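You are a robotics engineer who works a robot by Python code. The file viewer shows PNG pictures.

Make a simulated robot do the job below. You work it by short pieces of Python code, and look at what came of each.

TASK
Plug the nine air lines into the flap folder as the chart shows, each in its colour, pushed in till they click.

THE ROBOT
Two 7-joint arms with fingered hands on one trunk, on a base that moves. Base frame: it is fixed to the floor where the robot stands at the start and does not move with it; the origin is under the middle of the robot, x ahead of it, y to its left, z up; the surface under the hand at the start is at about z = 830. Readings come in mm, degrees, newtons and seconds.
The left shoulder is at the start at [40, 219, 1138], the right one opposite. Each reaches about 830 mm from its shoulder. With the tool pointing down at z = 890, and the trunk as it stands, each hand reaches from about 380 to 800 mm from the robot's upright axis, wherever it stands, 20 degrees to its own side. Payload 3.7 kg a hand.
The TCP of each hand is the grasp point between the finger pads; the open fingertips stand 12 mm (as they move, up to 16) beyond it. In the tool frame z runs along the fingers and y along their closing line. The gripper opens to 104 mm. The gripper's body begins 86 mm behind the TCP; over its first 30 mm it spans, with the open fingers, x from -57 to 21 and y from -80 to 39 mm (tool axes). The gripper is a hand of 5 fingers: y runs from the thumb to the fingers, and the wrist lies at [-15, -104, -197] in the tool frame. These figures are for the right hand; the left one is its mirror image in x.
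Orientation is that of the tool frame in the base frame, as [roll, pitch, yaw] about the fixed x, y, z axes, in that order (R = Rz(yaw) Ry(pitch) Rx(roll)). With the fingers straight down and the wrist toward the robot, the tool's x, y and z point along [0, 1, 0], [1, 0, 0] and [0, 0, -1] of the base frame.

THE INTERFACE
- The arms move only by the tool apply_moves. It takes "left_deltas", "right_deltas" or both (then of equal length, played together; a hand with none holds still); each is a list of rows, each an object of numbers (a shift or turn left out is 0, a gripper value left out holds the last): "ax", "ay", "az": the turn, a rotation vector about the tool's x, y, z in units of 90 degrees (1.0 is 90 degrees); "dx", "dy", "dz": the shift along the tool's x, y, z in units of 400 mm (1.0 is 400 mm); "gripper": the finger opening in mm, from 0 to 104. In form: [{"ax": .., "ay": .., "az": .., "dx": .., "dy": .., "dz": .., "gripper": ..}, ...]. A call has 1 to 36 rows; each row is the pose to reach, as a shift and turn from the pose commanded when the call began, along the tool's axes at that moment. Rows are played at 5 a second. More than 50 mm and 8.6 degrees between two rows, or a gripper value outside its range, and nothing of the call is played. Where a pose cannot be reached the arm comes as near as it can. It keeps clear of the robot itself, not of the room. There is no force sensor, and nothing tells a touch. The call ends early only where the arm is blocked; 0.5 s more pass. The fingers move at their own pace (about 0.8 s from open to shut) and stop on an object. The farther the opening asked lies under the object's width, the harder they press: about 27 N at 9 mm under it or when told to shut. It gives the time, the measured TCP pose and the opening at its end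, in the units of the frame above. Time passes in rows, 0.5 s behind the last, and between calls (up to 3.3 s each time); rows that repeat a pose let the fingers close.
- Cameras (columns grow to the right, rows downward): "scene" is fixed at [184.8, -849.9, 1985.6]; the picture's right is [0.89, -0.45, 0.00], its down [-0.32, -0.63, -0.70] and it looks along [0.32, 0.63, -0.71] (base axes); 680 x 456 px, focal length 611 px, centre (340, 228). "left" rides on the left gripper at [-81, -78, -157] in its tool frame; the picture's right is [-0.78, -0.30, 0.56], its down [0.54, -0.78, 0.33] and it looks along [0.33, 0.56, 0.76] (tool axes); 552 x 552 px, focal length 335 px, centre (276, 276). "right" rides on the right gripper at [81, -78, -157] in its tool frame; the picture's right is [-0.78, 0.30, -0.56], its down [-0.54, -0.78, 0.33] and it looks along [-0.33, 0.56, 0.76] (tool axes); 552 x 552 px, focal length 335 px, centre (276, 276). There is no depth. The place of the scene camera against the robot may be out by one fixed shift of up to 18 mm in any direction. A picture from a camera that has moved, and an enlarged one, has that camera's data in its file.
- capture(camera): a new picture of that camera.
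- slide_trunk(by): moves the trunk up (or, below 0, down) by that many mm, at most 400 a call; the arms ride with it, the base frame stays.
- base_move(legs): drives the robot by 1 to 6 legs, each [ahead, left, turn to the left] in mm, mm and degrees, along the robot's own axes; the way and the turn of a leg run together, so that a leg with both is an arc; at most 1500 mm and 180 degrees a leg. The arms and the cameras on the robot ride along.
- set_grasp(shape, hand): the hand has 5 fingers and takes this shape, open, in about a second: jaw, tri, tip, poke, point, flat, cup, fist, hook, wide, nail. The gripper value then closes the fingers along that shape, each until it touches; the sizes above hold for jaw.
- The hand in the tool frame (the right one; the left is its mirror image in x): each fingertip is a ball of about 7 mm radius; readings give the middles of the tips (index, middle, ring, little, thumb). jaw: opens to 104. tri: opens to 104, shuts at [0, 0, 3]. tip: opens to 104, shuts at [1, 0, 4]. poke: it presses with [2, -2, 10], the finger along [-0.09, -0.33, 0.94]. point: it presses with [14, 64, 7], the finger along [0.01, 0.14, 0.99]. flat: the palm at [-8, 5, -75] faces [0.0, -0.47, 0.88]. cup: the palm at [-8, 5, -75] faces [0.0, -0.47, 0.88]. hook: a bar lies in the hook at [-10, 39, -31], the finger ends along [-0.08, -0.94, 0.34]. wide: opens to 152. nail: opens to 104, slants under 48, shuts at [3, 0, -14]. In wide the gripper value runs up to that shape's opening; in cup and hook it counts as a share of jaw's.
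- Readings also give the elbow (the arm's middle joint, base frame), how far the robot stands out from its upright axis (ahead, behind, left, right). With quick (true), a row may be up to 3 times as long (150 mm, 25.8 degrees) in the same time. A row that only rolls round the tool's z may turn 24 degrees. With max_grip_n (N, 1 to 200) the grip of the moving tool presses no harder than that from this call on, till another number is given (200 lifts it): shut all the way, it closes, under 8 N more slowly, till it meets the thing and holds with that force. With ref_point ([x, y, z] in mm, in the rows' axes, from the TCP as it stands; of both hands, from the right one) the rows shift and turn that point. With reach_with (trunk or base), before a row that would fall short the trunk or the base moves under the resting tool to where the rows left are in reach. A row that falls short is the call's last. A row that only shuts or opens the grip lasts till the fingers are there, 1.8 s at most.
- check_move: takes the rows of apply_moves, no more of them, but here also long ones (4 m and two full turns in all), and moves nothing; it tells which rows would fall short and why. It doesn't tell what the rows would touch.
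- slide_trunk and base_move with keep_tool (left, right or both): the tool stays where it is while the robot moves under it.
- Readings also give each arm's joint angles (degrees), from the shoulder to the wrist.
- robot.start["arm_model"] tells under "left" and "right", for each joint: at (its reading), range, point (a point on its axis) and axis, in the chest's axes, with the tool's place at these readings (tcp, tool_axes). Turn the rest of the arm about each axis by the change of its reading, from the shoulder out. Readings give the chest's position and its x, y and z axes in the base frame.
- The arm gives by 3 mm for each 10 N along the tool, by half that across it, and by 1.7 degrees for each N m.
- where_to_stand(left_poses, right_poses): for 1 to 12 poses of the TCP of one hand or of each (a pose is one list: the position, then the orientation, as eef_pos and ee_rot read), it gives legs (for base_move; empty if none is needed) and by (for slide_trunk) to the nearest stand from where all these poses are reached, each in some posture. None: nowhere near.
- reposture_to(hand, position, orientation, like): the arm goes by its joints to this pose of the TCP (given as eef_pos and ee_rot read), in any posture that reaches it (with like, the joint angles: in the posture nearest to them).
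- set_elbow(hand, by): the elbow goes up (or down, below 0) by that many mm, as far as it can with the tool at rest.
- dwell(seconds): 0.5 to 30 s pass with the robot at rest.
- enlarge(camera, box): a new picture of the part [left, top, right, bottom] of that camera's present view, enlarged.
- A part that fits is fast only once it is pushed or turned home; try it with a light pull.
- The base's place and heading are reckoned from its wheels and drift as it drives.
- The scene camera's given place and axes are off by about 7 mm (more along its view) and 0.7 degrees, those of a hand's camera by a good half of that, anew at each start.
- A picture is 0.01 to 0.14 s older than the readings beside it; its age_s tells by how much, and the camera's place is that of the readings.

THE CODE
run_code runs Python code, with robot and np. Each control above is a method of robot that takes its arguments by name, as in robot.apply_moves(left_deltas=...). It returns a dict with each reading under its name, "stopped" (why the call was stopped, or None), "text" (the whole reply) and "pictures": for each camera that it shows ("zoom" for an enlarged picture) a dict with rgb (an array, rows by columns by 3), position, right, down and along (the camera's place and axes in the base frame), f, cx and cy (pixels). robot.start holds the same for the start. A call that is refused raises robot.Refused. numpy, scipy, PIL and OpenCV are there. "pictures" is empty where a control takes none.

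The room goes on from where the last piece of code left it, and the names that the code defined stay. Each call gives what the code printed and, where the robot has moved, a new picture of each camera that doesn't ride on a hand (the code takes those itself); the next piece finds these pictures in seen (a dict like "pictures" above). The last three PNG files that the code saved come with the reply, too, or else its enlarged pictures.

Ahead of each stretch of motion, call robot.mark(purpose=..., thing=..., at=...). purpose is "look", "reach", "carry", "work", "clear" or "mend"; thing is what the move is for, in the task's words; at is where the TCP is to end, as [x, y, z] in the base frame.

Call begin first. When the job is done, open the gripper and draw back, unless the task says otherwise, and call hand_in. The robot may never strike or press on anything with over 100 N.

Request:
begin()

```text
The code runs in /workdir/runs/start0.
time: 0.0
left_eef_pos: [414.9, 443.4, 1174.1]
left_ee_rot: [180.0, 0.1, 90.2]
left_finger_gap: 103.7
left_shape: jaw
left_fingertips: [[-5.6, 58.4, 2.3], [11.0, 58.6, 3.5], [27.8, 60.3, 0.3], [43.3, 57.6, -19.1], [0.0, -58.6, 2.1]]
left_joint angles: [3.2, 107.8, 26.2, 98.5, 103.3, -79.2, 16.3]
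left_elbow: [49.9, 518.5, 1242.7]
right_eef_pos: [587.2, -43.3, 1105.6]
right_ee_rot: [-180.0, 0.0, 90.0]
right_finger_gap: 103.6
right_shape: jaw
right_fingertips: [[5.9, 58.3, 2.5], [-10.0, 59.1, 4.2], [-28.3, 58.5, 0.3], [-43.0, 56.8, -19.8], [0.1, -58.8, 2.1]]
right_joint angles: [103.6, 18.3, -78.9, 78.5, -112.3, 88.7, -121.7]
right_elbow: [338.7, -301.5, 1214.2]
trunk travel left (down, up): [-375.0, 96.0]
robot x, y, heading: [-1.5, -0.6, -0.1]
stands out: [664.0, 359.0, 589.0, 369.0]
chest position: [1.8, 2.3, 1138.0]
chest axes: [[1.0, 0.0, -0.0017], [0.0, 1.0, -0.0018], [0.0017, 0.0018, 1.0]]
at 0 s; pictures: scene
```

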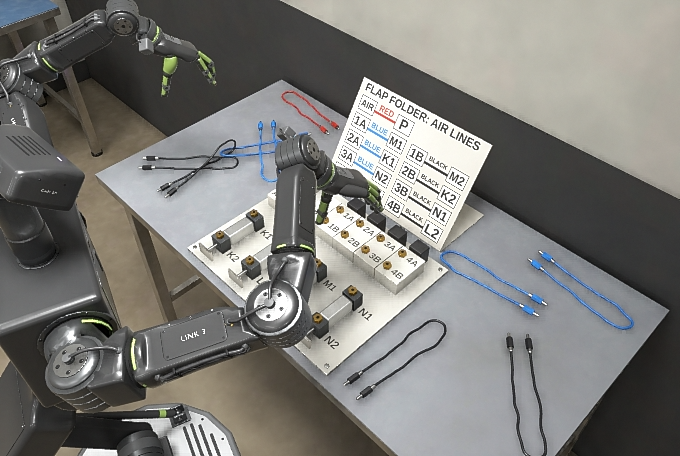

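```python
from PIL import Image
import json
def save(p,name,scale=1):
    im=Image.fromarray(np.asarray(p['rgb']).astype(np.uint8))
    if scale!=1: im=im.resize((int(im.width*scale),int(im.height*scale)),Image.LANCZOS)
    im.save(name)
print(robot.start.keys())
print(robot.start['arm_model'])
r=robot.enlarge(camera='scene',box=[320,65,510,255])
print(r['text'])
z=r['pictures']['zoom']; print({k:(v if k!='rgb' else v.shape) for k,v in z.items()})
save(z,'chart.png')
L0=robot.capture(camera='left')['pictures']['left']; R0=robot.capture(camera='right')['pictures']['right']
save(L0,'l.png',1.5);save(R0,'r.png',1.5)
print({k:(v if k!='rgb' else v.shape) for k,v in R0.items()})
```

```text
dict_keys(['stopped', 'text', 'time', 'left_eef_pos', 'left_ee_rot', 'left_finger_gap', 'left_shape', 'left_fingertips', 'left_joint angles', 'left_elbow', 'right_eef_pos', 'right_ee_rot', 'right_finger_gap', 'right_shape', 'right_fingertips', 'right_joint angles', 'right_elbow', 'trunk travel left (down, up)', 'robot x, y, heading', 'stands out', 'chest position', 'chest axes', 'pictures', 'arm_model'])
{'left': {'at': [3.2, 107.76, 26.16, 98.5, 103.35, -79.19, 16.25], 'range': [[-66.0, 170.0], [-23.0, 147.0], [-147.0, 147.0], [2.0, 144.0], [-164.0, 164.0], [-115.0, 115.0], [-172.0, 172.0]], 'point': [[38.0, 148.6, 0.9], [38.0, 217.1, 1.0], [36.4, 307.7, 30.2], [49.9, 516.3, 107.6], [133.2, 509.0, 154.4], [305.4, 454.4, 238.1], [338.6, 454.5, 194.2]], 'axis': [[0.0, -1.0, -0.0018], [0.9983, -0.0001, 0.0576], [0.0176, -0.9518, -0.3062], [0.4893, 0.2752, -0.8275], [-0.8649, 0.2744, -0.4202], [-0.2214, -0.96, -0.1712], [-0.6046, -0.0026, 0.7965]], 'slides': [False, False, False, False, False, False, False], 'tcp': [410.5, 440.0, 41.1], 'tool_axes': [[-0.0016, 1.0, 0.0021], [1.0, 0.0015, 0.0035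], [0.0035, 0.0021, -1.0]]}, 'right': {'at': [103.62, 18.31, -78.9, 78.52, -112.34, 88.68, -121.69], 'range': [[-66.0, 170.0], [-23.0, 147.0], [-147.0, 147.0], [2.0, 144.0], [-164.0, 164.0], [-115.0, 115.0], [-172.0, 172.0]], 'point': [[38.0, -152.6, 0.4], [38.0, -221.2, 0.3], [125.8, -251.1, 21.6], [335.7, -302.3, 76.7], [393.2, -232.5, 108.3], [479.3, -63.3, 168.3], [512.5, -63.2, 124.4]], 'axis': [[0.0, -1.0, -0.0018], [0.2371, 0.0017, -0.9715], [0.9223, -0.3145, 0.2246], [-0.2914, -0.1844, 0.9387], [0.4323, 0.8499, 0.3012], [-0.6785, 0.5266, -0.5121], [0.6037, 0.0026, -0.7972]], 'slides': [False, False, False, False, False, False, False], 'tcp': [584.2, -47.7, -28.7], 'tool_axes': [[-0.0004, 1.0, 0.003], [1.0, 0.0004, 0.0024], [0.0024, 0.003, -1.0]]}}
2.40 times; it has an f, cx and cy of its own
{'position': array([ 184.8, -849.9, 1985.6]), 'right': array([ 0.8912, -0.4535,  0.    ]), 'down': array([-0.3224, -0.6336, -0.7033]), 'along': array([ 0.319 ,  0.6268, -0.7109]), 'f': 1466.2, 'cx': 160.0, 'cy': 391.2, 'age_s': 0.042, 'rgb': (456, 680, 3)}
{'position': array([ 509.6,   36.3, 1262.3]), 'right': array([ 0.2967, -0.7762,  0.5564]), 'down': array([-0.7766, -0.5352, -0.3324]), 'along': array([ 0.5557, -0.3334, -0.7616]), 'f': 334.6, 'cx': 276.0, 'cy': 276.0, 'age_s': 0.051, 'rgb': (552, 552, 3)}
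at 0 s; pictures: chart.png, l.png, r.png
```

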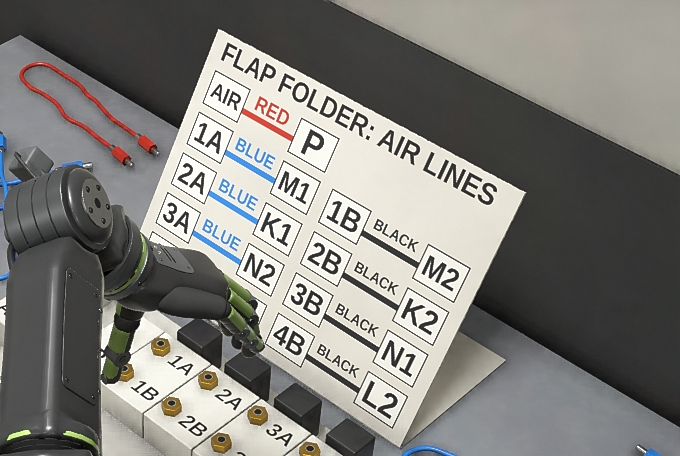

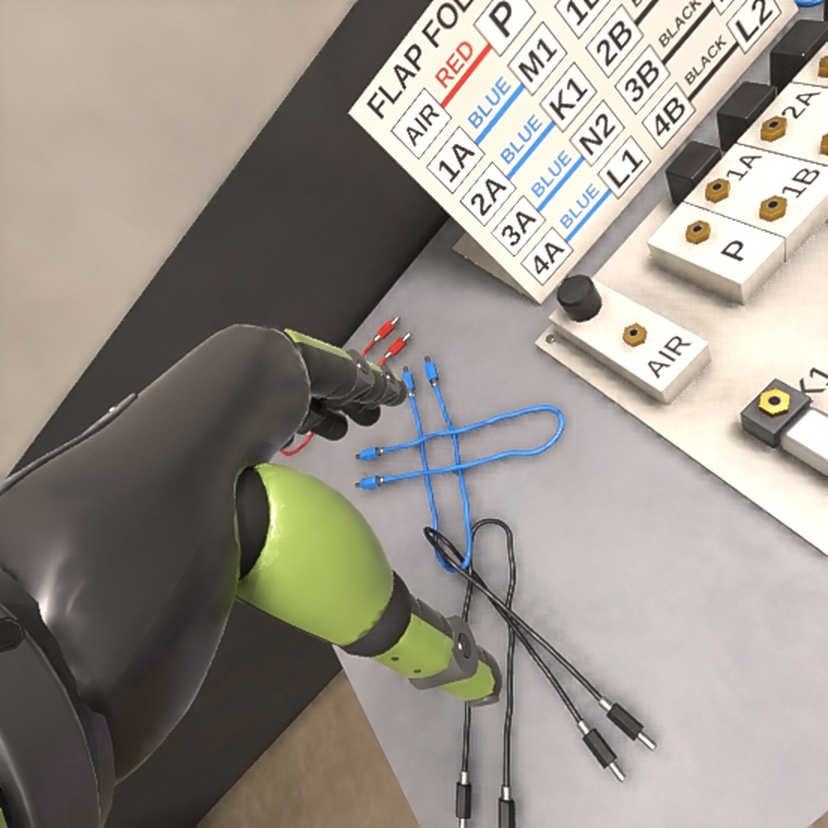

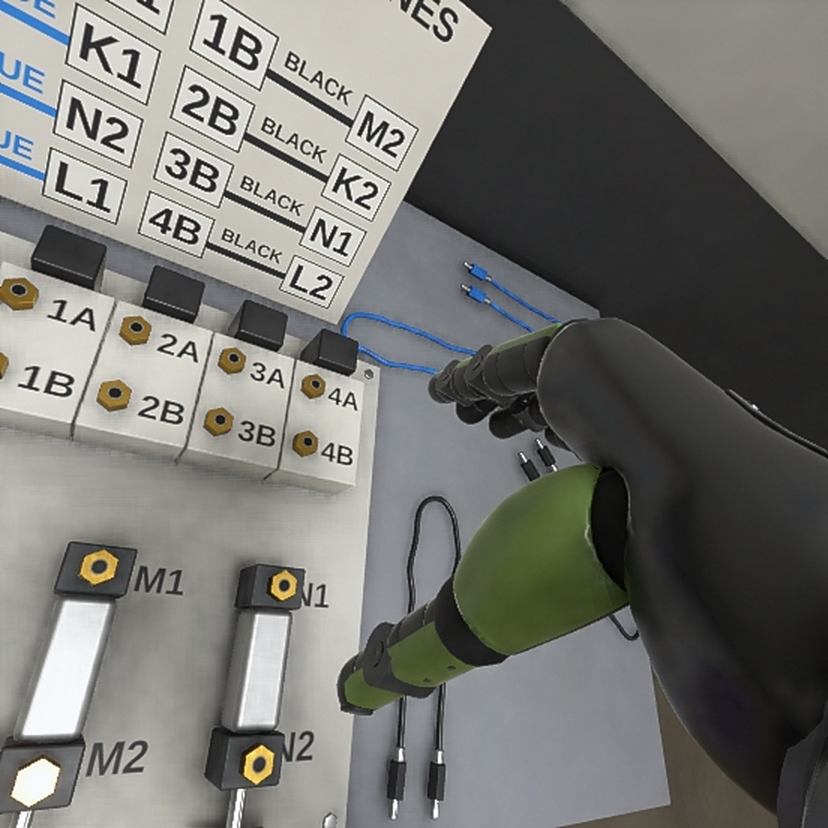

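```python
S0=robot.capture(camera='scene')['pictures']['scene']
def zoom(cam,box,name=None):
    z=robot.enlarge(camera=cam,box=[int(b) for b in box])['pictures']['zoom']
    if name: save(z,name)
    return z
Z1=zoom('scene',[120,80,350,235],'a.png')
Z2=zoom('scene',[180,170,450,380],'b.png')
Z3=zoom('scene',[335,230,660,456],'c.png')
```

```text
at 0 s; pictures: a.png, b.png, c.png
```

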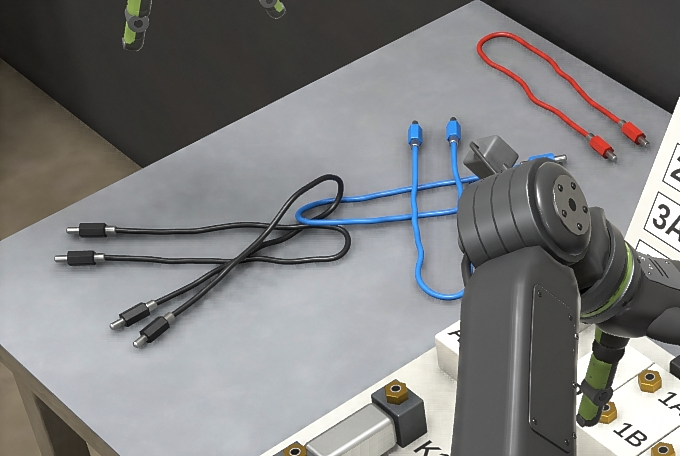

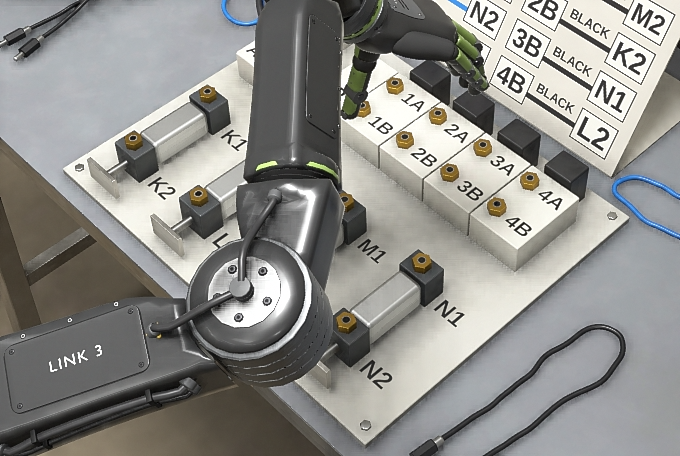

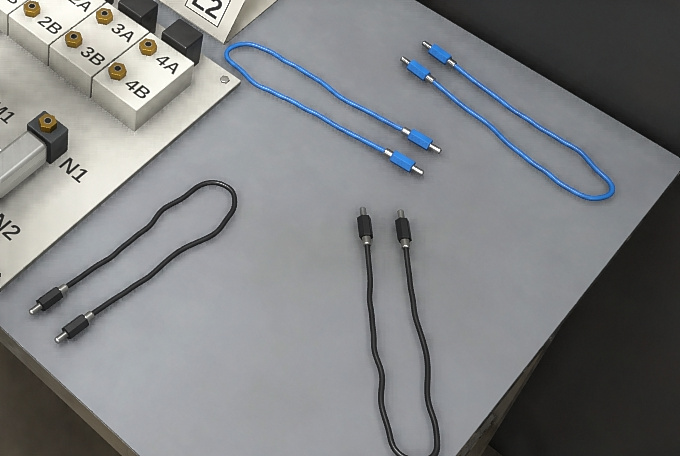

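```python
ZR1=zoom('right',[220,460,312,552],'a.png')
ZR2=zoom('right',[130,350,222,442],'b.png')
ZL1=zoom('left',[360,440,460,540],'c.png')
```

```text
at 0 s; pictures: a.png, b.png, c.png
```

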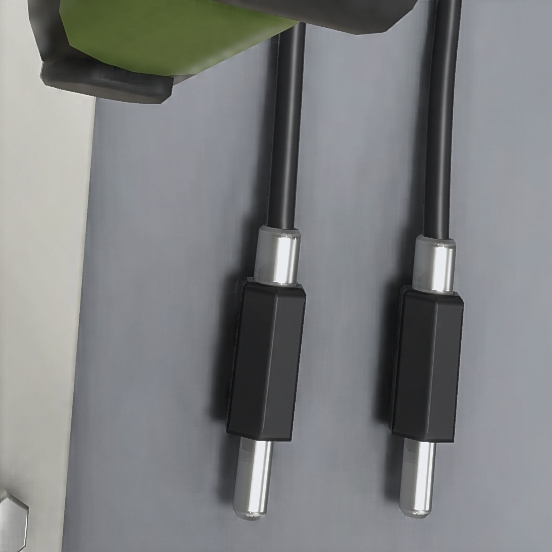

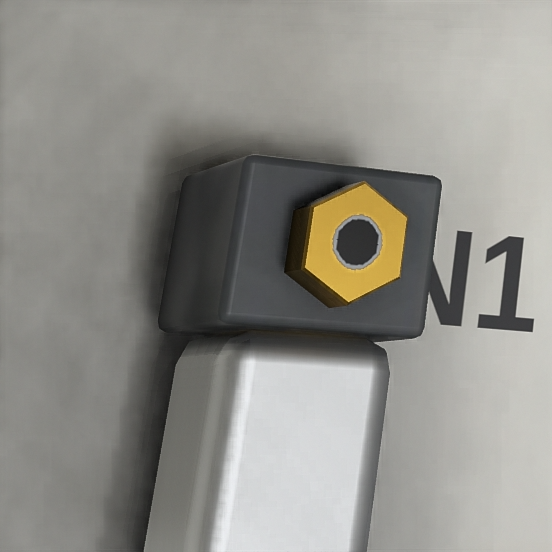

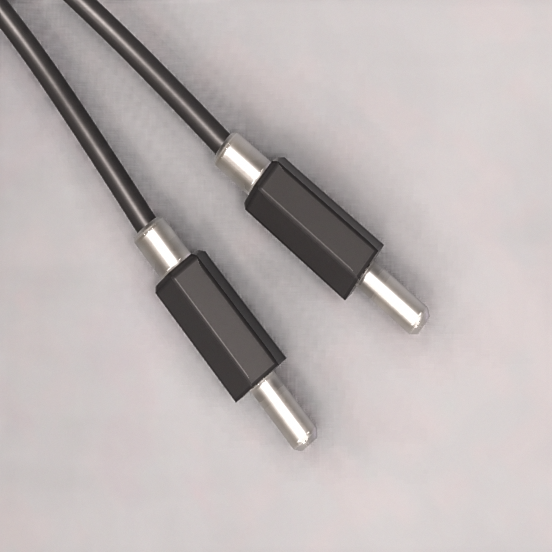

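```python
from scipy.spatial.transform import Rotation as Rot
import cv2
np.set_printoptions(precision=1,suppress=True,linewidth=160)
def ray(p,u,v):
    d=np.array(p['right'])*(u-p['cx'])/p['f']+np.array(p['down'])*(v-p['cy'])/p['f']+np.array(p['along'])
    return np.array(p['position'],float),d/np.linalg.norm(d)
def onz(p,u,v,z):
    o,d=ray(p,u,v); return o+d*(z-o[2])/d[2]
def proj(p,X):
    d=np.array(X,float)-np.array(p['position']); zc=d@np.array(p['along'])
    return np.array([p['cx']+p['f']*(d@np.array(p['right']))/zc,p['cy']+p['f']*(d@np.array(p['down']))/zc])
def tri(obs):
    A=np.zeros((3,3));b=np.zeros(3);rs=[]
    for p,u,v in obs:
        o,d=ray(p,u,v);M=np.eye(3)-np.outer(d,d);A+=M;b+=M@o;rs.append((o,M))
    X=np.linalg.solve(A,b)
    return X,[round(float(np.linalg.norm(M@(X-o))),1) for o,M in rs]
# ports
print('N1',tri([(Z2,421,260),(ZR2,357,242)]))
print('N2',tri([(Z2,346,319),(R0,259/1.5,764/1.5)]))
print('4B',tri([(Z2,496,205),(R0,306/1.5,442/1.5)]))
print('4A',tri([(Z2,530,179),(R0,315/1.5,384/1.5)]))
print('3B',tri([(Z2,450,170),(R0,219/1.5,420/1.5)]))
print('3A',tri([(Z2,483,146),(R0,233/1.5,359/1.5)]))
print('2B',tri([(Z2,405,138),(R0,114/1.5,394/1.5)]))
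print('2A',tri([(Z2,438,114),(R0,136/1.5,328/1.5),(L0,774/1.5,126/1.5)]))
print('1A',tri([(Z2,394,84),(R0,19/1.5,291/1.5),(L0,717/1.5,188/1.5)]))
print('K1',tri([(Z2,208,91),(L0,774/1.5,401/1.5)]))
print('tip1',tri([(Z3,31,313),(ZR1,250,518)]))
print('tip2',tri([(Z3,57,341),(ZR1,415,516)]))
print('tipL',tri([(Z1,111,326),(ZL1,309,447)]))
print('tipL2',tri([(Z1,135,345),(ZL1,424,327)]))
for nm,pts in dict(a=[(250,518),(258,440),(275,288),(280,231)],b=[(415,516),(422,441),(433,294),(436,239)],w=[(227,432),(292,438),(236,490),(268,490),(257,255),(298,255),(271,150),(298,150)]).items():
    P=np.array([onz(ZR1,u,v,837) for u,v in pts]);print(nm,P,np.linalg.norm(np.diff(P,axis=0),axis=1))
```

```text
N1 (array([597. , -79.5, 897.2]), [10.8, 10.8])
N2 (array([ 494.9, -112. ,  900.6]), [9.9, 9.9])
4B (array([708.5, -46.2, 888.7]), [11.3, 11.3])
4A (array([763.4, -29.3, 885.7]), [11.3, 11.3])
3B (array([686.4,  21.2, 890.9]), [12.5, 12.5])
3A (array([740.9,  39.2, 885.4]), [12.2, 12.2])
2B (array([663. ,  87.6, 893.4]), [12.9, 12.9])
2A (array([719.2, 111.3, 876.2]), [17.1, 8.9, 8.4])
1A (array([696.3, 181.1, 876.4]), [16.9, 9.2, 7.8])
K1 (array([492. , 270.4, 884.2]), [14.1, 14.1])
tip1 (array([ 485.4, -258. ,  843.9]), [9.9, 9.9])
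tip2 (array([ 494.4, -298.4,  843. ]), [10.0, 10.0])
tipL (array([294.4, 514.4, 852.8]), [13.1, 13.1])
tipL2 (array([307.4, 482.7, 848. ]), [13.5, 13.5])
a [[ 475.5 -259.3  837. ]
 [ 487.8 -256.4  837. ]
 [ 513.  -250.7  837. ]
 [ 522.8 -248.2  837. ]] [12.7 25.8 10.1]
b [[ 484.6 -299.5  837. ]
 [ 497.1 -297.   837. ]
 [ 522.5 -291.   837. ]
 [ 532.2 -288.4  837. ]] [12.8 26.1 10.1]
w [[ 487.4 -248.6  837. ]
 [ 490.  -264.3  837. ]
 [ 479.  -254.3  837. ]
 [ 480.7 -261.8  837. ]
 [ 517.3 -244.2  837. ]
 [ 520.  -254.2  837. ]
 [ 535.9 -240.5  837. ]
 [ 537.8 -247.2  837. ]] [16.  14.9  7.7 40.6 10.3 20.9  6.9]
at 0 s; pictures: none, as the robot has not moved
```

```python
import os
print(os.cpu_count())
print([m for m in dir(robot) if not m.startswith('_')])
import inspect
for m in ['apply_moves','check_move','reposture_to','base_move','set_grasp','where_to_stand','mark','set_elbow','slide_trunk']:
    try: print(m,inspect.signature(getattr(robot,m)))
    except Exception as e: print(m,e)
ZH=zoom('scene',[290,140,404,240],'a.png')
ZH2=zoom('scene',[130,0,244,110],'b.png')
save(S0,'c.png',2)
```

```text
2
['Refused', 'start']
apply_moves (**given)
check_move (**given)
reposture_to (**given)
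base_move (**given)
set_grasp (**given)
where_to_stand (**given)
mark (**given)
set_elbow (**given)
slide_trunk (**given)
at 0 s; pictures: a.png, b.png, c.png
```

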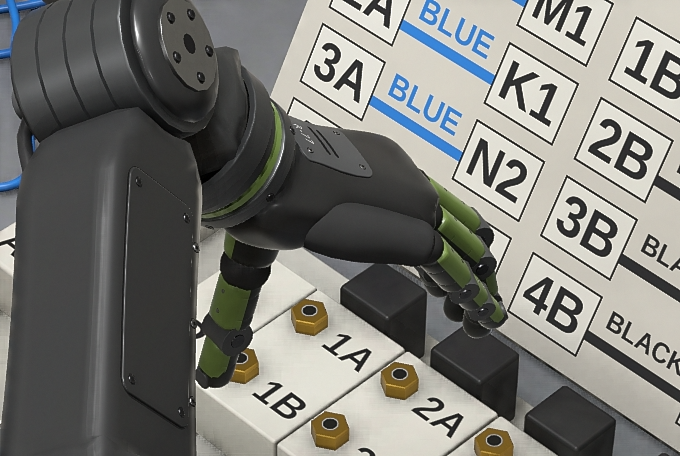

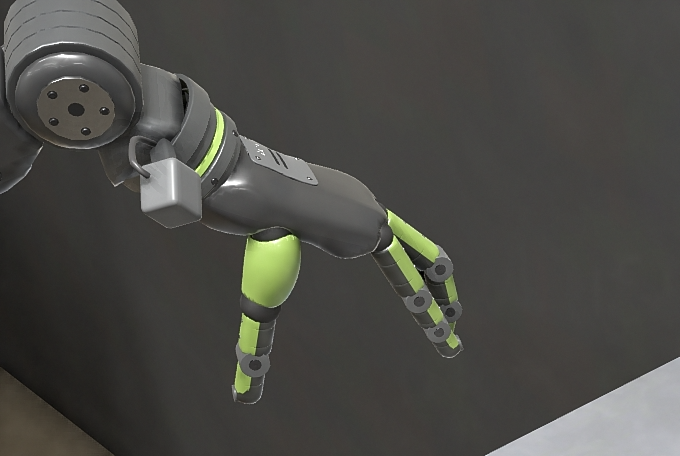

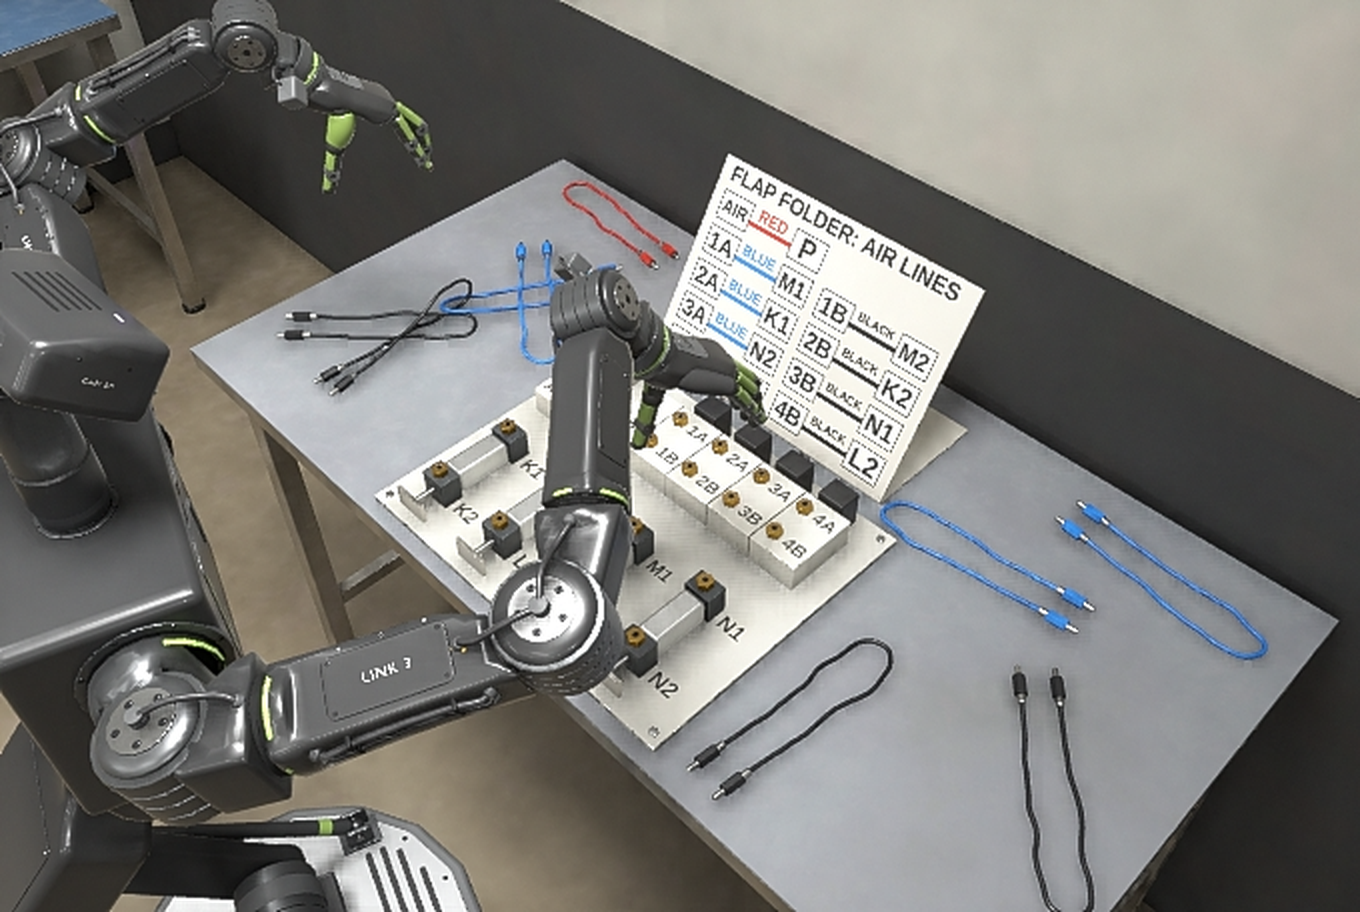

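```python
from scipy import ndimage as ndi
from scipy.optimize import least_squares
def full_uv(z,full,u,v):
    return np.array([(u-z['cx'])/z['f']*full['f']+full['cx'],(v-z['cy'])/z['f']*full['f']+full['cy']])
def zoom_at(cam,uv,half=None):
    W,H=(680,456) if cam=='scene' else (552,552)
    hw,hh=((57,38) if cam=='scene' else (46,46)) if half is None else ((half*680/456,half) if cam=='scene' else (half,half))
    l=int(np.clip(round(uv[0]-hw),0,W-2*hw));t=int(np.clip(round(uv[1]-hh),0,H-2*hh))
    return zoom(cam,[l,t,l+int(2*hw),t+int(2*hh)])
def find_hole(z,uv,rad=40,dbg=False):
    im=np.asarray(z['rgb']).astype(float)
    im=ndi.gaussian_filter(im,(0.7,0.7,0))
    gold=(im[...,0]-im[...,2])/(im[...,0]+im[...,2]+20)
    m=gold>0.22
    filled=ndi.binary_fill_holes(m)
    holes=filled&~m
    lab,n=ndi.label(holes)
    best=None
    for i in range(1,n+1):
        mk=lab==i;a=mk.sum()
        if a<25: continue
        cy,cx=ndi.center_of_mass(mk);d=np.hypot(cx-uv[0],cy-uv[1])
        if d<rad and (best is None or a>best[0]): best=(a,cx,cy,mk)
    if best is None: return None
    a,cx,cy,mk=best
    # dark core
    g=im.mean(2); vals=g[mk]; thr=(np.percentile(vals,15)+np.percentile(vals,90))/2
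    core=mk&(g<thr); lab,n=ndi.label(core)
    if n==0: return None
    k=lab[int(round(cy)),int(round(cx))]
    if k==0: k=1+np.argmax(ndi.sum(core,lab,range(1,n+1)))
    core=ndi.binary_fill_holes(lab==k)
    cy2,cx2=ndi.center_of_mass(core)
    ys,xs=np.nonzero(core);ev=np.sqrt(np.linalg.eigvalsh(np.cov(xs,ys)))*4
    ys,xs=np.nonzero(mk);ev2=np.sqrt(np.linalg.eigvalsh(np.cov(xs,ys)))*4
    return dict(u=cx2+0.5,v=cy2+0.5,uo=cx+0.5,vo=cy+0.5,d=ev[1],do=ev2[1])
def to_zoom(z,full,uv):
    return np.array([(uv[0]-full['cx'])/full['f']*z['f']+z['cx'],(uv[1]-full['cy'])/full['f']*z['f']+z['cy']])
sc={'K1':(509,426),'K2':(440,468),'L2':(499,520),'M1':(637,524),'N1':(705,579),'N2':(636,634),'1A':(681,418),'2A':(720,446),'3A':(762,475),'4A':(805,506),'2B':(690,468),'3B':(731,498),'4B':(774,531)}
rc={'1A':(19,291),'2A':(136,328),'3A':(233,359),'4A':(315,384),'2B':(114,394),'3B':(219,420),'4B':(306,442),'M1':(100,566),'N1':(284,585),'N2':(259,764),'M2':(37,781)}
lc={'AIR':(634,333),'P':(698,231),'1A':(717,188),'1B':(772,207),'2A':(774,126),'K1':(774,401)}
raw=[]
for cam,full,dd,s in [('scene',S0,sc,2),('right',R0,rc,1.5),('left',L0,lc,1.5)]:
    for k,uv in dd.items():
        uv=np.array(uv)/s; z=zoom_at(cam,uv); h=find_hole(z,to_zoom(z,full,uv))
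        if h is None: print(cam,k,None); continue
        f=full_uv(z,full,h['u'],h['v']); dist=np.linalg.norm(onz(z,h['u'],h['v'],880)-z['position']); zc=(onz(z,h['u'],h['v'],880)-z['position'])@z['along']
        print(cam,k,f.round(2),round(h['u']-h['uo'],1),round(h['v']-h['vo'],1),round(h['d']*zc/z['f'],1),round(h['do']*zc/z['f'],1))
        raw.append((cam,k,f))
```

```text
scene K1 [254. 212.] 0.1 -0.2 7.9 10.1
scene K2 [219.7 233.6] -0.0 0.1 7.9 10.3
scene L2 [249.8 259.2] -0.1 -0.0 7.9 10.1
scene M1 None
scene N1 [352.7 289.8] 0.0 0.0 7.9 9.7
scene N2 [317.8 317.2] 0.0 0.1 7.8 9.7
scene 1A [340.3 208.1] -0.1 0.0 7.9 9.9
scene 2A [360.1 222. ] -0.0 0.0 7.8 10.0
scene 3A [380.8 236.6] 0.1 -0.0 7.7 9.8
scene 4A [402.5 251.8] -0.1 -0.1 7.8 9.7
scene 2B [344.8 232.9] -0.1 -0.1 7.7 9.7
scene 3B [365.6 248.1] 0.0 0.0 7.9 9.8
scene 4B [387.3 263.9] 0.0 0.0 7.8 9.8
right 1A [ 12.5 193.3] 0.0 0.0 10.3 12.3
right 2A [ 91.  218.2] 0.0 -0.0 9.2 11.0
right 3A [156.  238.8] 0.0 0.1 8.4 10.2
right 4A [210.6 256.1] 0.0 -0.0 8.1 9.8
right 2B [ 76.7 261.9] 0.1 0.0 9.3 11.1
right 3B [146.9 279.7] 0.1 0.0 8.4 10.1
right 4B [205.3 294.6] -0.1 0.0 8.0 9.7
right M1 [ 66.2 377.9] 0.2 -0.1 9.8 11.5
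right N1 [189.6 390.4] 0.0 -0.0 8.7 10.2
right N2 [172.9 509.8] 0.0 0.1 10.3 12.0
right M2 [ 23.8 521.8] 0.0 0.0 27.8 27.8
left AIR [422.3 221.7] -0.0 0.0 8.6 10.4
left P [464.8 152.6] 0.0 0.0 9.4 11.2
left 1A [478.1 124.5] -0.1 0.1 9.6 11.6
left 1B [515.3 136.4] -0.1 -0.0 10.0 11.9
left 2A [515.8  83. ] -0.1 0.0 10.2 12.3
left K1 [516.4 267.2] -0.1 -0.0 9.8 11.6
at 0 s; pictures: 041_zoom.png, 042_zoom.png, 043_zoom.png
```

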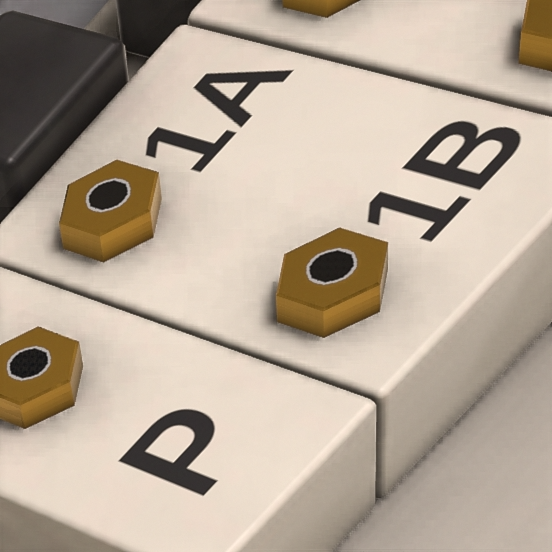

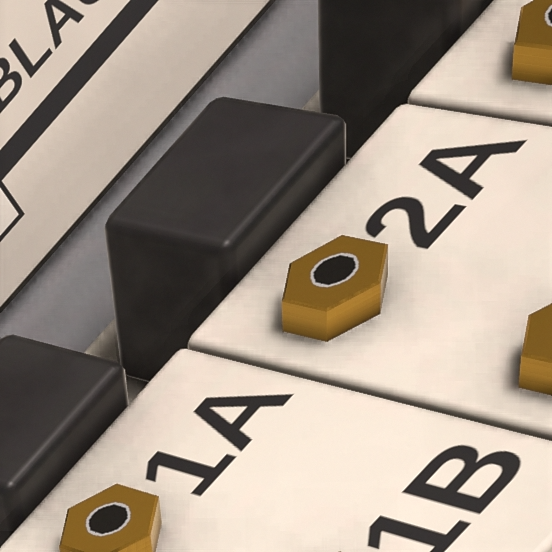

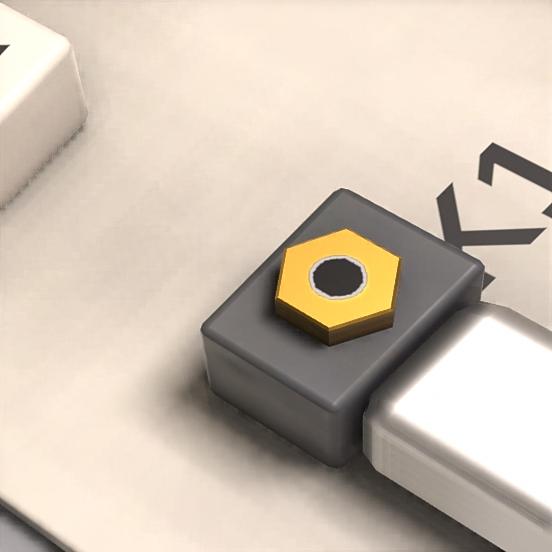

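```python
VIEWS=[];OBS=[]
BASE=[0]
def add_view(cam,p):
    VIEWS.append(dict(cam=cam,pos=np.array(p['position'],float),R=ortho(np.array([p['right'],p['down'],p['along']],float).T),f=p['f'],cx=p['cx'],cy=p['cy'],base=BASE[0]));return len(VIEWS)-1
def ortho(M):
    U,_,Vt=np.linalg.svd(M);return U@Vt
vS=add_view('scene',S0);vR=add_view('right',R0);vL=add_view('left',L0)
vid={'scene':vS,'right':vR,'left':vL}
for cam,k,f in raw:
    if (cam,k)==('right','M2'): OBS.append((vid[cam],k,f,0.5))
    else: OBS.append((vid[cam],k,f,0.1))
for nm,(z1,c1,uv1),(z2,c2,uv2) in [('t1',(Z3,'scene',(31,313)),(ZR1,'right',(250,516))),('t2',(Z3,'scene',(57,341)),(ZR1,'right',(415,514))),('t3',(Z1,'scene',(111,326)),(ZL1,'left',(308,445))),('t4',(Z1,'scene',(135,345)),(ZL1,'left',(422,325)))]:
    for z,c,uv in [(z1,c1,uv1),(z2,c2,uv2)]:
        OBS.append((vid[c],nm,full_uv(z,{'scene':S0,'right':R0,'left':L0}[c],*uv),0.6))
CAL={'scene':np.zeros(6),'left':np.zeros(6),'right':np.zeros(6)}
PTS={}
VALVE=['1A','2A','3A','4A','1B','2B','3B','4B','P'];CYL=['K1','K2','L1','L2','M1','M2','N1','N2']
DRIFT={0:np.zeros(3)}
DRIFTC={0:np.zeros(2)}
VN={}
def drift_T(d,c):
    R=Rot.from_euler('z',d[2],degrees=True).as_matrix();c3=np.array([c[0],c[1],0.])
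    return R,c3-R@c3+np.array([d[0],d[1],0])
def cam_true(v,cal,dr,vn=None):
    R=v['R']@Rot.from_rotvec(np.radians(cal[3:])).as_matrix();o=v['pos']+v['R']@cal[:3]
    if vn is not None:
        R=Rot.from_rotvec(np.radians(vn[3:])).as_matrix()@R;o=o+vn[:3]
    if v['cam']!='scene':
        Rd,td=drift_T(dr,DRIFTC[v['base']]);R=Rd@R;o=Rd@o+td
    return o,R
def BA(verbose=True):
    names=sorted({o[1] for o in OBS})
    for n in names:
        if n not in PTS:
            v,_,uv,_=[o for o in OBS if o[1]==n][0];v=VIEWS[v];o,R=cam_true(v,CAL[v['cam']],DRIFT[v['base']])
            d=R@np.array([(uv[0]-v['cx'])/v['f'],(uv[1]-v['cy'])/v['f'],1]);zz=880 if n in VALVE+CYL+['AIR'] else 837
            PTS[n]=o+d*(zz-o[2])/d[2]
    hv=sorted({o[0] for o in OBS if VIEWS[o[0]]['cam']!='scene'})
    bs=sorted(b for b in DRIFT if b>0)
    x0=np.concatenate([CAL['scene'],CAL['left'],CAL['right'],[880,880,837]]+[PTS[n] for n in names]+[DRIFT[b] for b in bs]+[VN.get(i,np.zeros(6)) for i in hv])
    ni={n:i for i,n in enumerate(names)}
    byv={}
    for o in OBS: byv.setdefault(o[0],[]).append(o)
    byv={i:(np.array([ni[o[1]] for o in l]),np.array([o[2] for o in l]),np.array([o[3] for o in l])) for i,l in byv.items()}
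    def unpack(x):
        cal={'scene':x[:6],'left':x[6:12],'right':x[12:18]};P=x[21:21+3*len(names)].reshape(-1,3);k=21+3*len(names)
        dr={0:np.zeros(3)}
        for b in bs: dr[b]=x[k:k+3];k+=3
        vn={}
        for i in hv: vn[i]=x[k:k+6];k+=6
        return cal,x[18:21],P,dr,vn
    def res(x,split=False):
        cal,h,P,dr,vn=unpack(x);r=[];per={}
        for i,(idx,uv,sg) in byv.items():
            v=VIEWS[i];o,R=cam_true(v,cal[v['cam']],dr[v['base']],vn.get(i));q=(P[idx]-o)@R
            e=np.c_[v['cx']+v['f']*q[:,0]/q[:,2],v['cy']+v['f']*q[:,1]/q[:,2]]-uv
            per[i]=e;r.append((e/sg[:,None]).ravel())
        if split: return per
        r.append(cal['scene']/np.array([12,12,14,.5,.5,.5]))
        for c in ['left','right']: r.append(cal[c]/np.array([2.5,2.5,3.5,.3,.3,.3]))
        for n,i in ni.items():
            if n in VALVE: r.append([(P[i,2]-h[0])/0.05])
            elif n in CYL: r.append([(P[i,2]-h[1])/0.05])
            elif n=='AIR': r.append([(P[i,2]-h[0])/8])
            elif n[0]=='t': r.append([(P[i,2]-h[2])/0.7])
        r.append([(h[2]-837)/3])
        for b in bs: r.append(dr[b]/np.array([20,20,2.]))
        for i in hv: r.append(vn[i]/np.array([.3,.3,.3,.08,.08,.08]))
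        return np.concatenate(r)
    s=least_squares(res,x0,loss='soft_l1',f_scale=3,x_scale='jac',max_nfev=30)
    cal,h,P,dr,vn=unpack(s.x)
    for c in cal: CAL[c]=cal[c].copy()
    for n,i in ni.items(): PTS[n]=P[i].copy()
    for b in bs: DRIFT[b]=dr[b].copy()
    for i in hv: VN[i]=vn[i].copy()
    if verbose:
        with np.printoptions(precision=2):
            print('cost',round(s.cost,1),'h',h); 
            for c in CAL: print(c,CAL[c])
            print({i:round(float(np.abs(e).max()),2) for i,e in res(s.x,True).items()})
            print({b:DRIFT[b] for b in bs})
    return h
h=BA()
for n in PTS: print(n,PTS[n])
def fix(p,cam,vn=None):
    v=dict(cam=cam,pos=np.array(p['position'],float),R=ortho(np.array([p['right'],p['down'],p['along']],float).T),base=p.get('base',BASE[0]))
    o,R=cam_true(v,CAL[cam],DRIFT[v['base']],vn);q=dict(p);q.update(position=o,right=R[:,0],down=R[:,1],along=R[:,2]);return q
def topdown(p,x0,x1,y0,y1,z,s=1.0,grid=100):
    ys=np.arange(y1,y0,-1/s);xs=np.arange(x1,x0,-1/s);Y,X=np.meshgrid(ys,xs)
    D=np.stack([X,Y,np.full_like(X,z)],-1)-p['position'];zc=D@p['along']
    u=p['cx']+p['f']*(D@p['right'])/zc-0.5;v=p['cy']+p['f']*(D@p['down'])/zc-0.5
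    u[zc<=0]=-10
    im=cv2.remap(np.asarray(p['rgb']).astype(np.uint8),u.astype(np.float32),v.astype(np.float32),cv2.INTER_CUBIC)
    if grid:
        for gx in range(int(np.ceil(x0/grid)*grid),int(x1),grid):
            for gy in range(int(np.ceil(y0/grid)*grid),int(y1),grid):
                c=(int((y1-gy)*s),int((x1-gx)*s));cv2.drawMarker(im,c,(0,255,0),cv2.MARKER_CROSS,5,1)
            cv2.putText(im,str(gx),(2,int((x1-gx)*s)),0,0.4,(255,255,0),1)
        for gy in range(int(np.ceil(y0/grid)*grid),int(y1),grid): cv2.putText(im,str(gy),(int((y1-gy)*s)-12,12),0,0.4,(255,255,0),1)
    return im
ZT=zoom('scene',[90,70,680,456])
Image.fromarray(topdown(fix(ZT,'scene'),100,1300,-750,1050,835,0.75)).save('a.png')
```

```text
cost 5.2 h [888.18 888.12 834.31]
scene [-10.78   2.17  -0.12  -0.35  -0.45  -0.29]
left [ 0.87 -2.33 -4.41  0.21  0.22 -0.16]
right [-1.89 -1.4  -1.49  0.02 -0.1   0.18]
{0: 0.34, 1: 0.19, 2: 0.07}
{}
1A [682.4 177.7 888.2]
1B [630.6 160.8 888.2]
2A [704.6 109.7 888.2]
2B [652.7  92.7 888.2]
3A [726.7  41.8 888.2]
3B [674.9  24.8 888.2]
4A [748.9 -26.1 888.2]
4B [697.1 -43.1 888.2]
AIR [596.4 313.5 888.2]
K1 [477.1 264.2 888.1]
K2 [373.3 230.  888.1]
L2 [410.3 116.7 888.1]
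M1 [550.7  37.2 888.1]
M2 [446.8   3.3 888.1]
N1 [587.8 -75.9 888.1]
N2 [ 484.1 -109.9  888.1]
P [654.7 214.6 888.2]
t1 [ 475.1 -256.7  834.2]
t2 [ 484.2 -297.1  834.2]
t3 [279.9 518.8 834.4]
t4 [293.4 484.  834.3]
at 0 s; pictures: a.png
```

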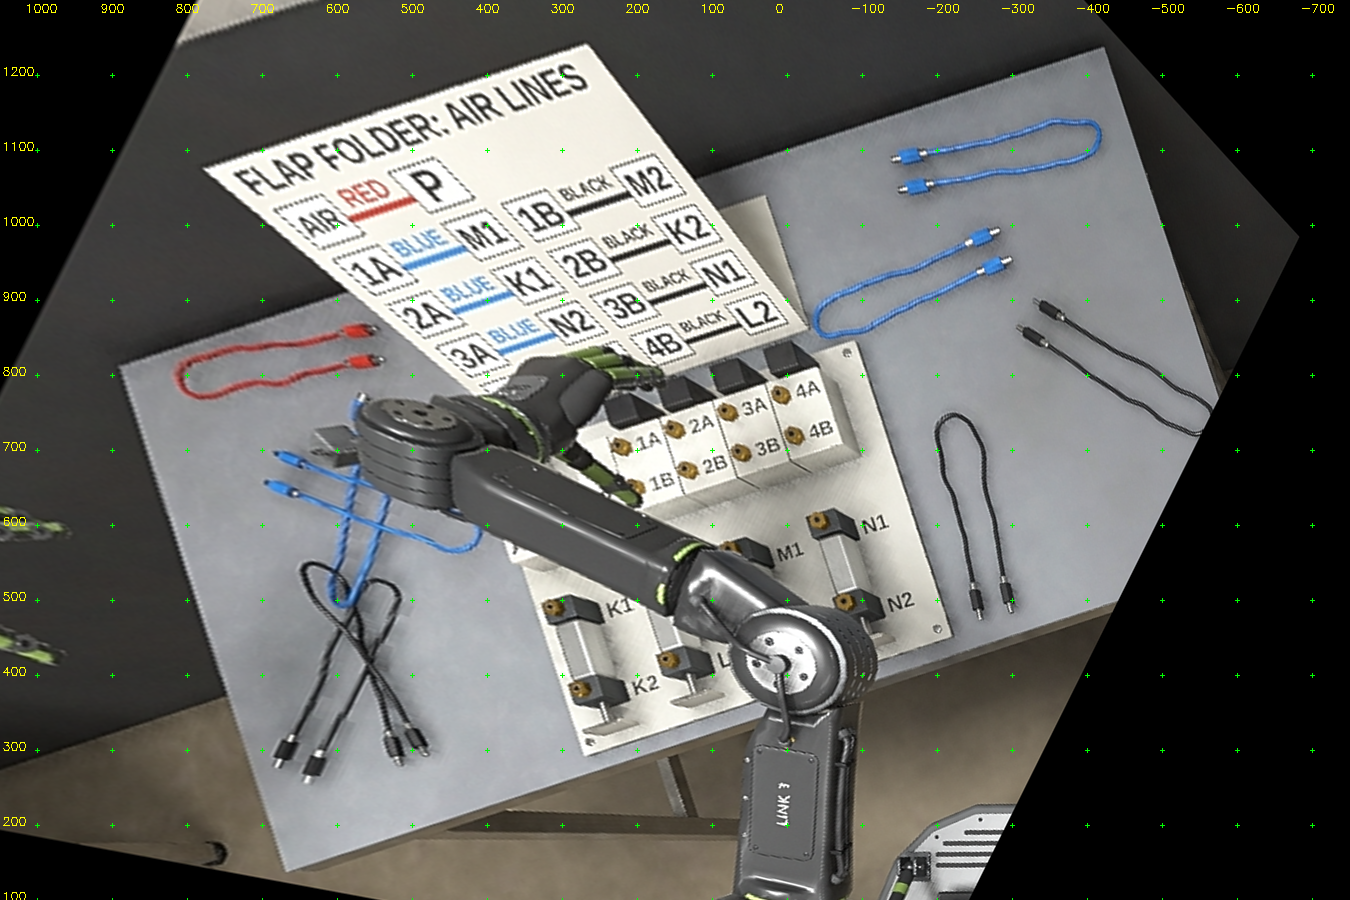

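```python
robot.mark(purpose='reach',thing='air line plug',at=[587,-43,1106])
r=robot.set_grasp(shape='tip',hand='right');print(r['text'])
R1=robot.capture(camera='right')['pictures']['right'];save(R1,'a.png')
zoom('scene',[290,140,404,240],'b.png')
```

```text
time: 0.9
left_eef_pos: [415.1, 443.6, 1174.1]
left_ee_rot: [-179.9, 0.1, 90.2]
left_finger_gap: 103.7
left_shape: jaw
left_fingertips: [[-5.6, 58.4, 2.3], [11.0, 58.6, 3.5], [27.8, 60.3, 0.3], [43.3, 57.6, -19.1], [0.0, -58.6, 2.1]]
left_joint angles: [3.1, 107.8, 26.2, 98.3, 103.5, -79.2, 16.2]
left_elbow: [52.0, 518.7, 1243.0]
right_eef_pos: [587.2, -43.2, 1105.4]
right_ee_rot: [-180.0, 0.1, 90.0]
right_finger_gap: 98.1
right_shape: tip
right_fingertips: [[0.4, 58.0, 1.9], [-8.9, -3.2, -41.6], [-24.7, -7.2, -52.6], [-36.8, -8.9, -55.1], [0.1, -58.8, 2.1]]
right_joint angles: [103.6, 18.3, -78.9, 78.5, -112.3, 88.7, -121.7]
right_elbow: [338.7, -301.5, 1214.2]
trunk travel left (down, up): [-375.0, 96.0]
robot x, y, heading: [-1.5, -0.6, -0.1]
stands out: [655.0, 359.0, 589.0, 369.0]
chest position: [1.7, 2.3, 1138.0]
chest axes: [[1.0, 0.0, -0.0017], [0.0, 1.0, -0.0018], [0.0017, 0.0018, 1.0]]
at 1 s; pictures: scene, a.png, b.png
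```

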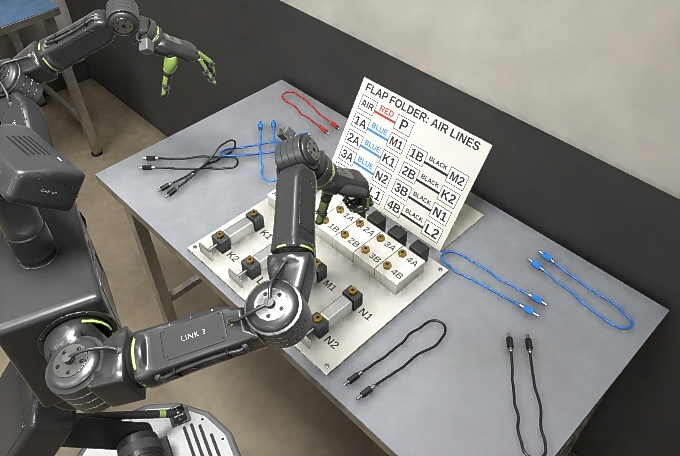

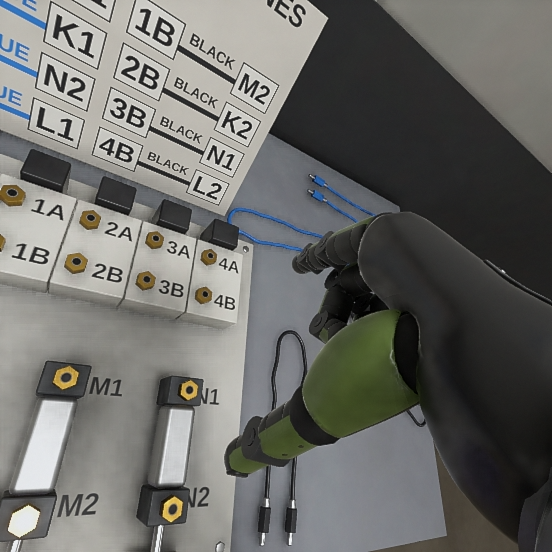

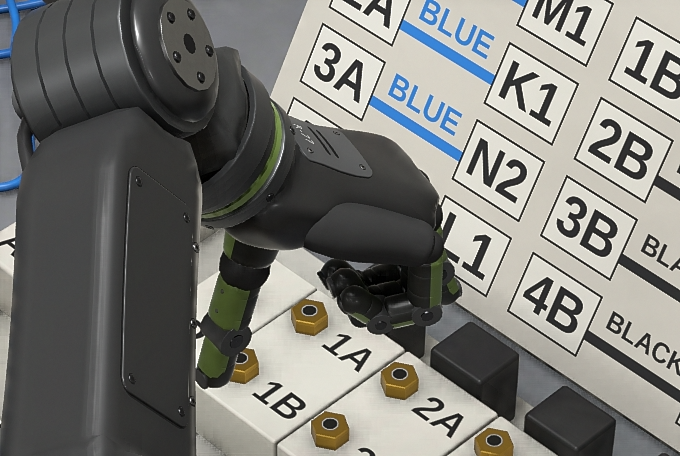

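```python
AM=robot.start['arm_model'];ST=r
ANG=18.1
def Rz(a): return Rot.from_euler('z',a,degrees=True).as_matrix()
RT=Rz(ANG)
def T2B(U,V,z=0): return RT@np.array([U,V,z],float)
def B2T(p): return RT.T@np.array(p,float)
def rodr(ax,a):
    K=np.array([[0,-ax[2],ax[1]],[ax[2],0,-ax[0]],[-ax[1],ax[0],0]]);return np.eye(3)+np.sin(a)*K+(1-np.cos(a))*K@K
MOD={h:dict(at=np.array(AM[h]['at']),rng=np.array(AM[h]['range']),pt=np.array(AM[h]['point']),ax=np.array([np.array(a)/np.linalg.norm(a) for a in AM[h]['axis']]),tcp=np.array(AM[h]['tcp']),R=ortho(np.array(AM[h]['tool_axes']).T)) for h in AM}
def fk(h,q):
    m=MOD[h];R=np.eye(3);t=np.zeros(3);P=[];A=[]
    for i in range(7):
        P.append(R@m['pt'][i]+t);A.append(R@m['ax'][i])
        Ri=rodr(m['ax'][i],np.radians(q[i]-m['at'][i]));t=t+R@(m['pt'][i]-Ri@m['pt'][i]);R=R@Ri
    return R@m['tcp']+t,R@m['R'],np.array(P),np.array(A)
def logR(R):
    c=np.clip((np.trace(R)-1)/2,-1,1);a=np.arccos(c);v=np.array([R[2,1]-R[1,2],R[0,2]-R[2,0],R[1,0]-R[0,1]])
    if a<1e-6: return v/2
    if a>3.1: return Rot.from_matrix(R).as_rotvec()
    return v*a/(2*np.sin(a))
def ik(h,p,R,q0,n=60,center=0.3,mar=2):
    m=MOD[h];q=np.array(q0,float);lo=m['rng'][:,0]+mar;hi=m['rng'][:,1]-mar;mid=(lo+hi)/2;hw=(hi-lo)/2
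    for it in range(n):
        pp,RR,P,A=fk(h,q);e=np.r_[(p-pp)/300,logR(R@RR.T)]
        J=np.vstack([np.cross(A,pp-P).T/300,A.T])
        free=np.ones(7)
        for _ in range(2):
            Jf=J*free;Ji=Jf.T@np.linalg.inv(Jf@Jf.T+1e-3*np.eye(6))
            s=(q-mid)/hw
            dq=Ji@e+(free*((np.eye(7)-Ji@Jf)@(-center*s**5*free)) if it<n-8 else 0)
            mx=np.abs(dq).max()
            if mx>0.3: dq*=0.3/mx
            qn=q+np.degrees(dq);bad=((qn<lo)&(q<=lo+1e-6))|((qn>hi)&(q>=hi-1e-6))
            if not bad.any(): break
            free[bad]=0
        q=np.clip(qn,lo,hi)
        if mx<2e-4: break
    pp,RR,P,A=fk(h,q)
    return q,np.linalg.norm(p-pp)+np.degrees(np.linalg.norm(logR(R@RR.T)))*3
def margin(h,q): m=MOD[h]['rng'];return float(np.min(np.minimum(q-m[:,0],m[:,1]-q)))
def chest_of(stand):
    x,y,hd,z=stand;return np.array([x,y,z])+Rz(hd)@np.array([3.3,2.9,0]),Rz(hd)
def to_chest(stand,p,R):
    c,Rc=chest_of(stand);return Rc.T@(p-c),Rc.T@R
DN=np.array([0,0,-1.]);TH=45
def azv(a): return np.array([np.cos(np.radians(a)),np.sin(np.radians(a)),0])
def Rpick(h,az,th=None):
    th=np.radians(TH if th is None else th);t=azv(az);z=t*np.cos(th)+DN*np.sin(th);x=-t*np.sin(th)+DN*np.cos(th)
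    if h=='left': x=-x
    return np.c_[x,np.cross(z,x),z]
def Rins(h,az,th=None):
    th=np.radians(TH if th is None else th);t=azv(az);z=DN*np.cos(th)+t*np.sin(th);x=-DN*np.sin(th)+t*np.cos(th)
    if h=='left': x=-x
    return np.c_[x,np.cross(z,x),z]
rng=np.random.default_rng(0)
def ik_all(h,stand,p,R,n=10):
    pc,Rc=to_chest(stand,p,R);out=[];m=MOD[h]['rng']
    w=pc+Rc@np.array([-15 if h=='right' else 15,-104,-197])
    if np.linalg.norm(w-MOD[h]['pt'][1])>612: return []
    for k in range(n):
        q0=MOD[h]['at'] if k==0 else np.array([rng.uniform(0,100),rng.uniform(10,100),rng.uniform(-90,60),rng.uniform(40,110),rng.uniform(-150,150),rng.uniform(-80,80),rng.uniform(-150,150)])
        q,e=ik(h,pc,Rc,q0)
        if e<1.5 and not any(np.abs(q-o[1]).max()<25 for o in out):
            c,Rb=chest_of(stand);out.append((margin(h,q),q,Rb@fk(h,q)[2][3]+c))
    return sorted(out,key=lambda o:-o[0])
st=(0,0,18,1138)
for az in range(0,360,30):
    s=ik_all('right',st,PTS['N1']+[0,0,15],Rins('right',az+ANG),6)
    print('ins',az,[(int(m),q.round(),int(e[2])) for m,q,e in s[:2]])
for az in range(-180,180,30):
    s=ik_all('right',st,T2B(400,-420,837),Rpick('right',az+ANG),6)
    print('pick',az,[(int(m),q.round(),int(e[2])) for m,q,e in s[:2]])
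```

```text
ins 0 [(18, array([ 101.,   36., -125.,  114., -138.,   97.,   11.]), 1176), (14, array([ 18.,  -9.,  -7., 114., 132.,  90., -87.]), 847)]
ins 30 [(2, array([  81.,   60., -102.,  122., -162.,   75.,  -24.]), 1107), (2, array([ -57.,  145.,   21.,  122.,   21.,  -61., -164.]), 1267)]
ins 60 [(29, array([ 15.,  43.,  -9., 115.,  39., -61.,  72.]), 918), (29, array([ 30.,  65., -39., 115.,  38., -45.,  96.]), 1018)]
ins 90 [(49, array([ 25.,  47., -12.,  94.,  80., -61.,  25.]), 948), (49, array([ 56.,  68., -66.,  94., 107., -33.,  22.]), 1069)]
ins 120 [(33, array([ 47.,  43., -27.,  65., 102., -82., -12.]), 989), (22, array([  84.,   54., -102.,   65.,  -26.,   59.,  150.]), 1113)]
ins 150 []
ins 180 []
ins 210 []
ins 240 []
ins 270 []
ins 300 [(3, array([  97.,    8., -129.,   63.,  -88.,  112.,   33.]), 1166)]
ins 330 [(12, array([ 103.,   18., -129.,   93., -107.,  103.,   29.]), 1195), (6, array([  29.,  -16.,   -8.,   93.,  -70., -105.,  117.]), 883)]
pick -180 [(8, array([  50.,  -15.,   48.,   71., -100., -101.,   26.]), 950), (3, array([  92.,   40., -126.,   71.,  -93.,  111.,  -78.]), 1136)]
pick -150 [(8, array([  95.,   45., -127.,   94., -113.,  107.,  -85.]), 1147), (5, array([  92.,   46., -121.,   94.,   63., -110.,   94.]), 1134)]
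pick -120 [(20, array([ 12.,  -2.,   9., 114., -52., -90., -13.]), 833), (11, array([  92.,   55., -124.,  114., -140.,  103.,  -98.]), 1134)]
pick -90 [(16, array([ -2.,  12.,   9., 128., -20., -82., -25.]), 828), (16, array([ 19.,  68., -44., 128.,   4., -91.,  37.]), 1017)]
pick -60 [(13, array([-14.,  20.,  23., 131.,  20., -67., -51.]), 846), (3, array([  -8.,    9.,   28.,  131., -160.,   71.,  117.]), 827)]
pick -30 [(23, array([-21.,  33.,  33., 121.,  64., -62., -84.]), 886), (23, array([ -23.,   35.,   32.,  121., -115.,   58.,   97.]), 898)]
pick 0 [(41, array([ -5., 102., -39., 103.,   9.,  32.,   1.]), 1191), (41, array([-24.,  53.,  29., 103., -76.,  64.,  60.]), 963)]
pick 30 [(45, array([ 42.,  85., -66.,  81., -30.,  70.,  14.]), 1108), (13, array([102.,  23., 133.,  81.,  76., 101., -49.]), 1184)]
pick 60 [(14, array([ 66.,  69., -86.,  58., -40., 100.,  -2.]), 1086)]
pick 90 [(2, array([  88.,   49., -135.,   39.,  -30.,  113.,  -36.]), 1115)]
pick 120 []
pick 150 [(15, array([  82.,   -4.,  109.,   49.,   35.,  100., -116.]), 1086), (7, array([  71.,   -6.,   84.,   49., -123., -108.,   56.]), 1039)]
at 1 s; pictures: none, as the robot has not moved
```

```python
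Za=zoom('scene',[0,180,400,456],'a.png')
Zb=zoom('scene',[440,290,680,456],'b.png')
Za_=fix(Za,'scene')
for z in (0,150,250,300): print(z,[onz(Za_,u,v,z)[:2] for u,v in [(280,378),(330,385),(375,415),(398,450)]])
```

```text
0 [array([100.2, 362.4]), array([190.9, 299.2]), array([254.2, 192.6]), array([271.3, 100.6])]
150 [array([105.9, 271. ]), array([189.6, 212.6]), array([248.2, 114. ]), array([264.,  29.])]
250 [array([109.6, 210.1]), array([188.8, 154.9]), array([244.2,  61.6]), array([259.1, -18.8])]
300 [array([111.5, 179.6]), array([188.4, 126. ]), array([242.2,  35.5]), array([256.6, -42.6])]
at 1 s; pictures: a.png, b.png
```

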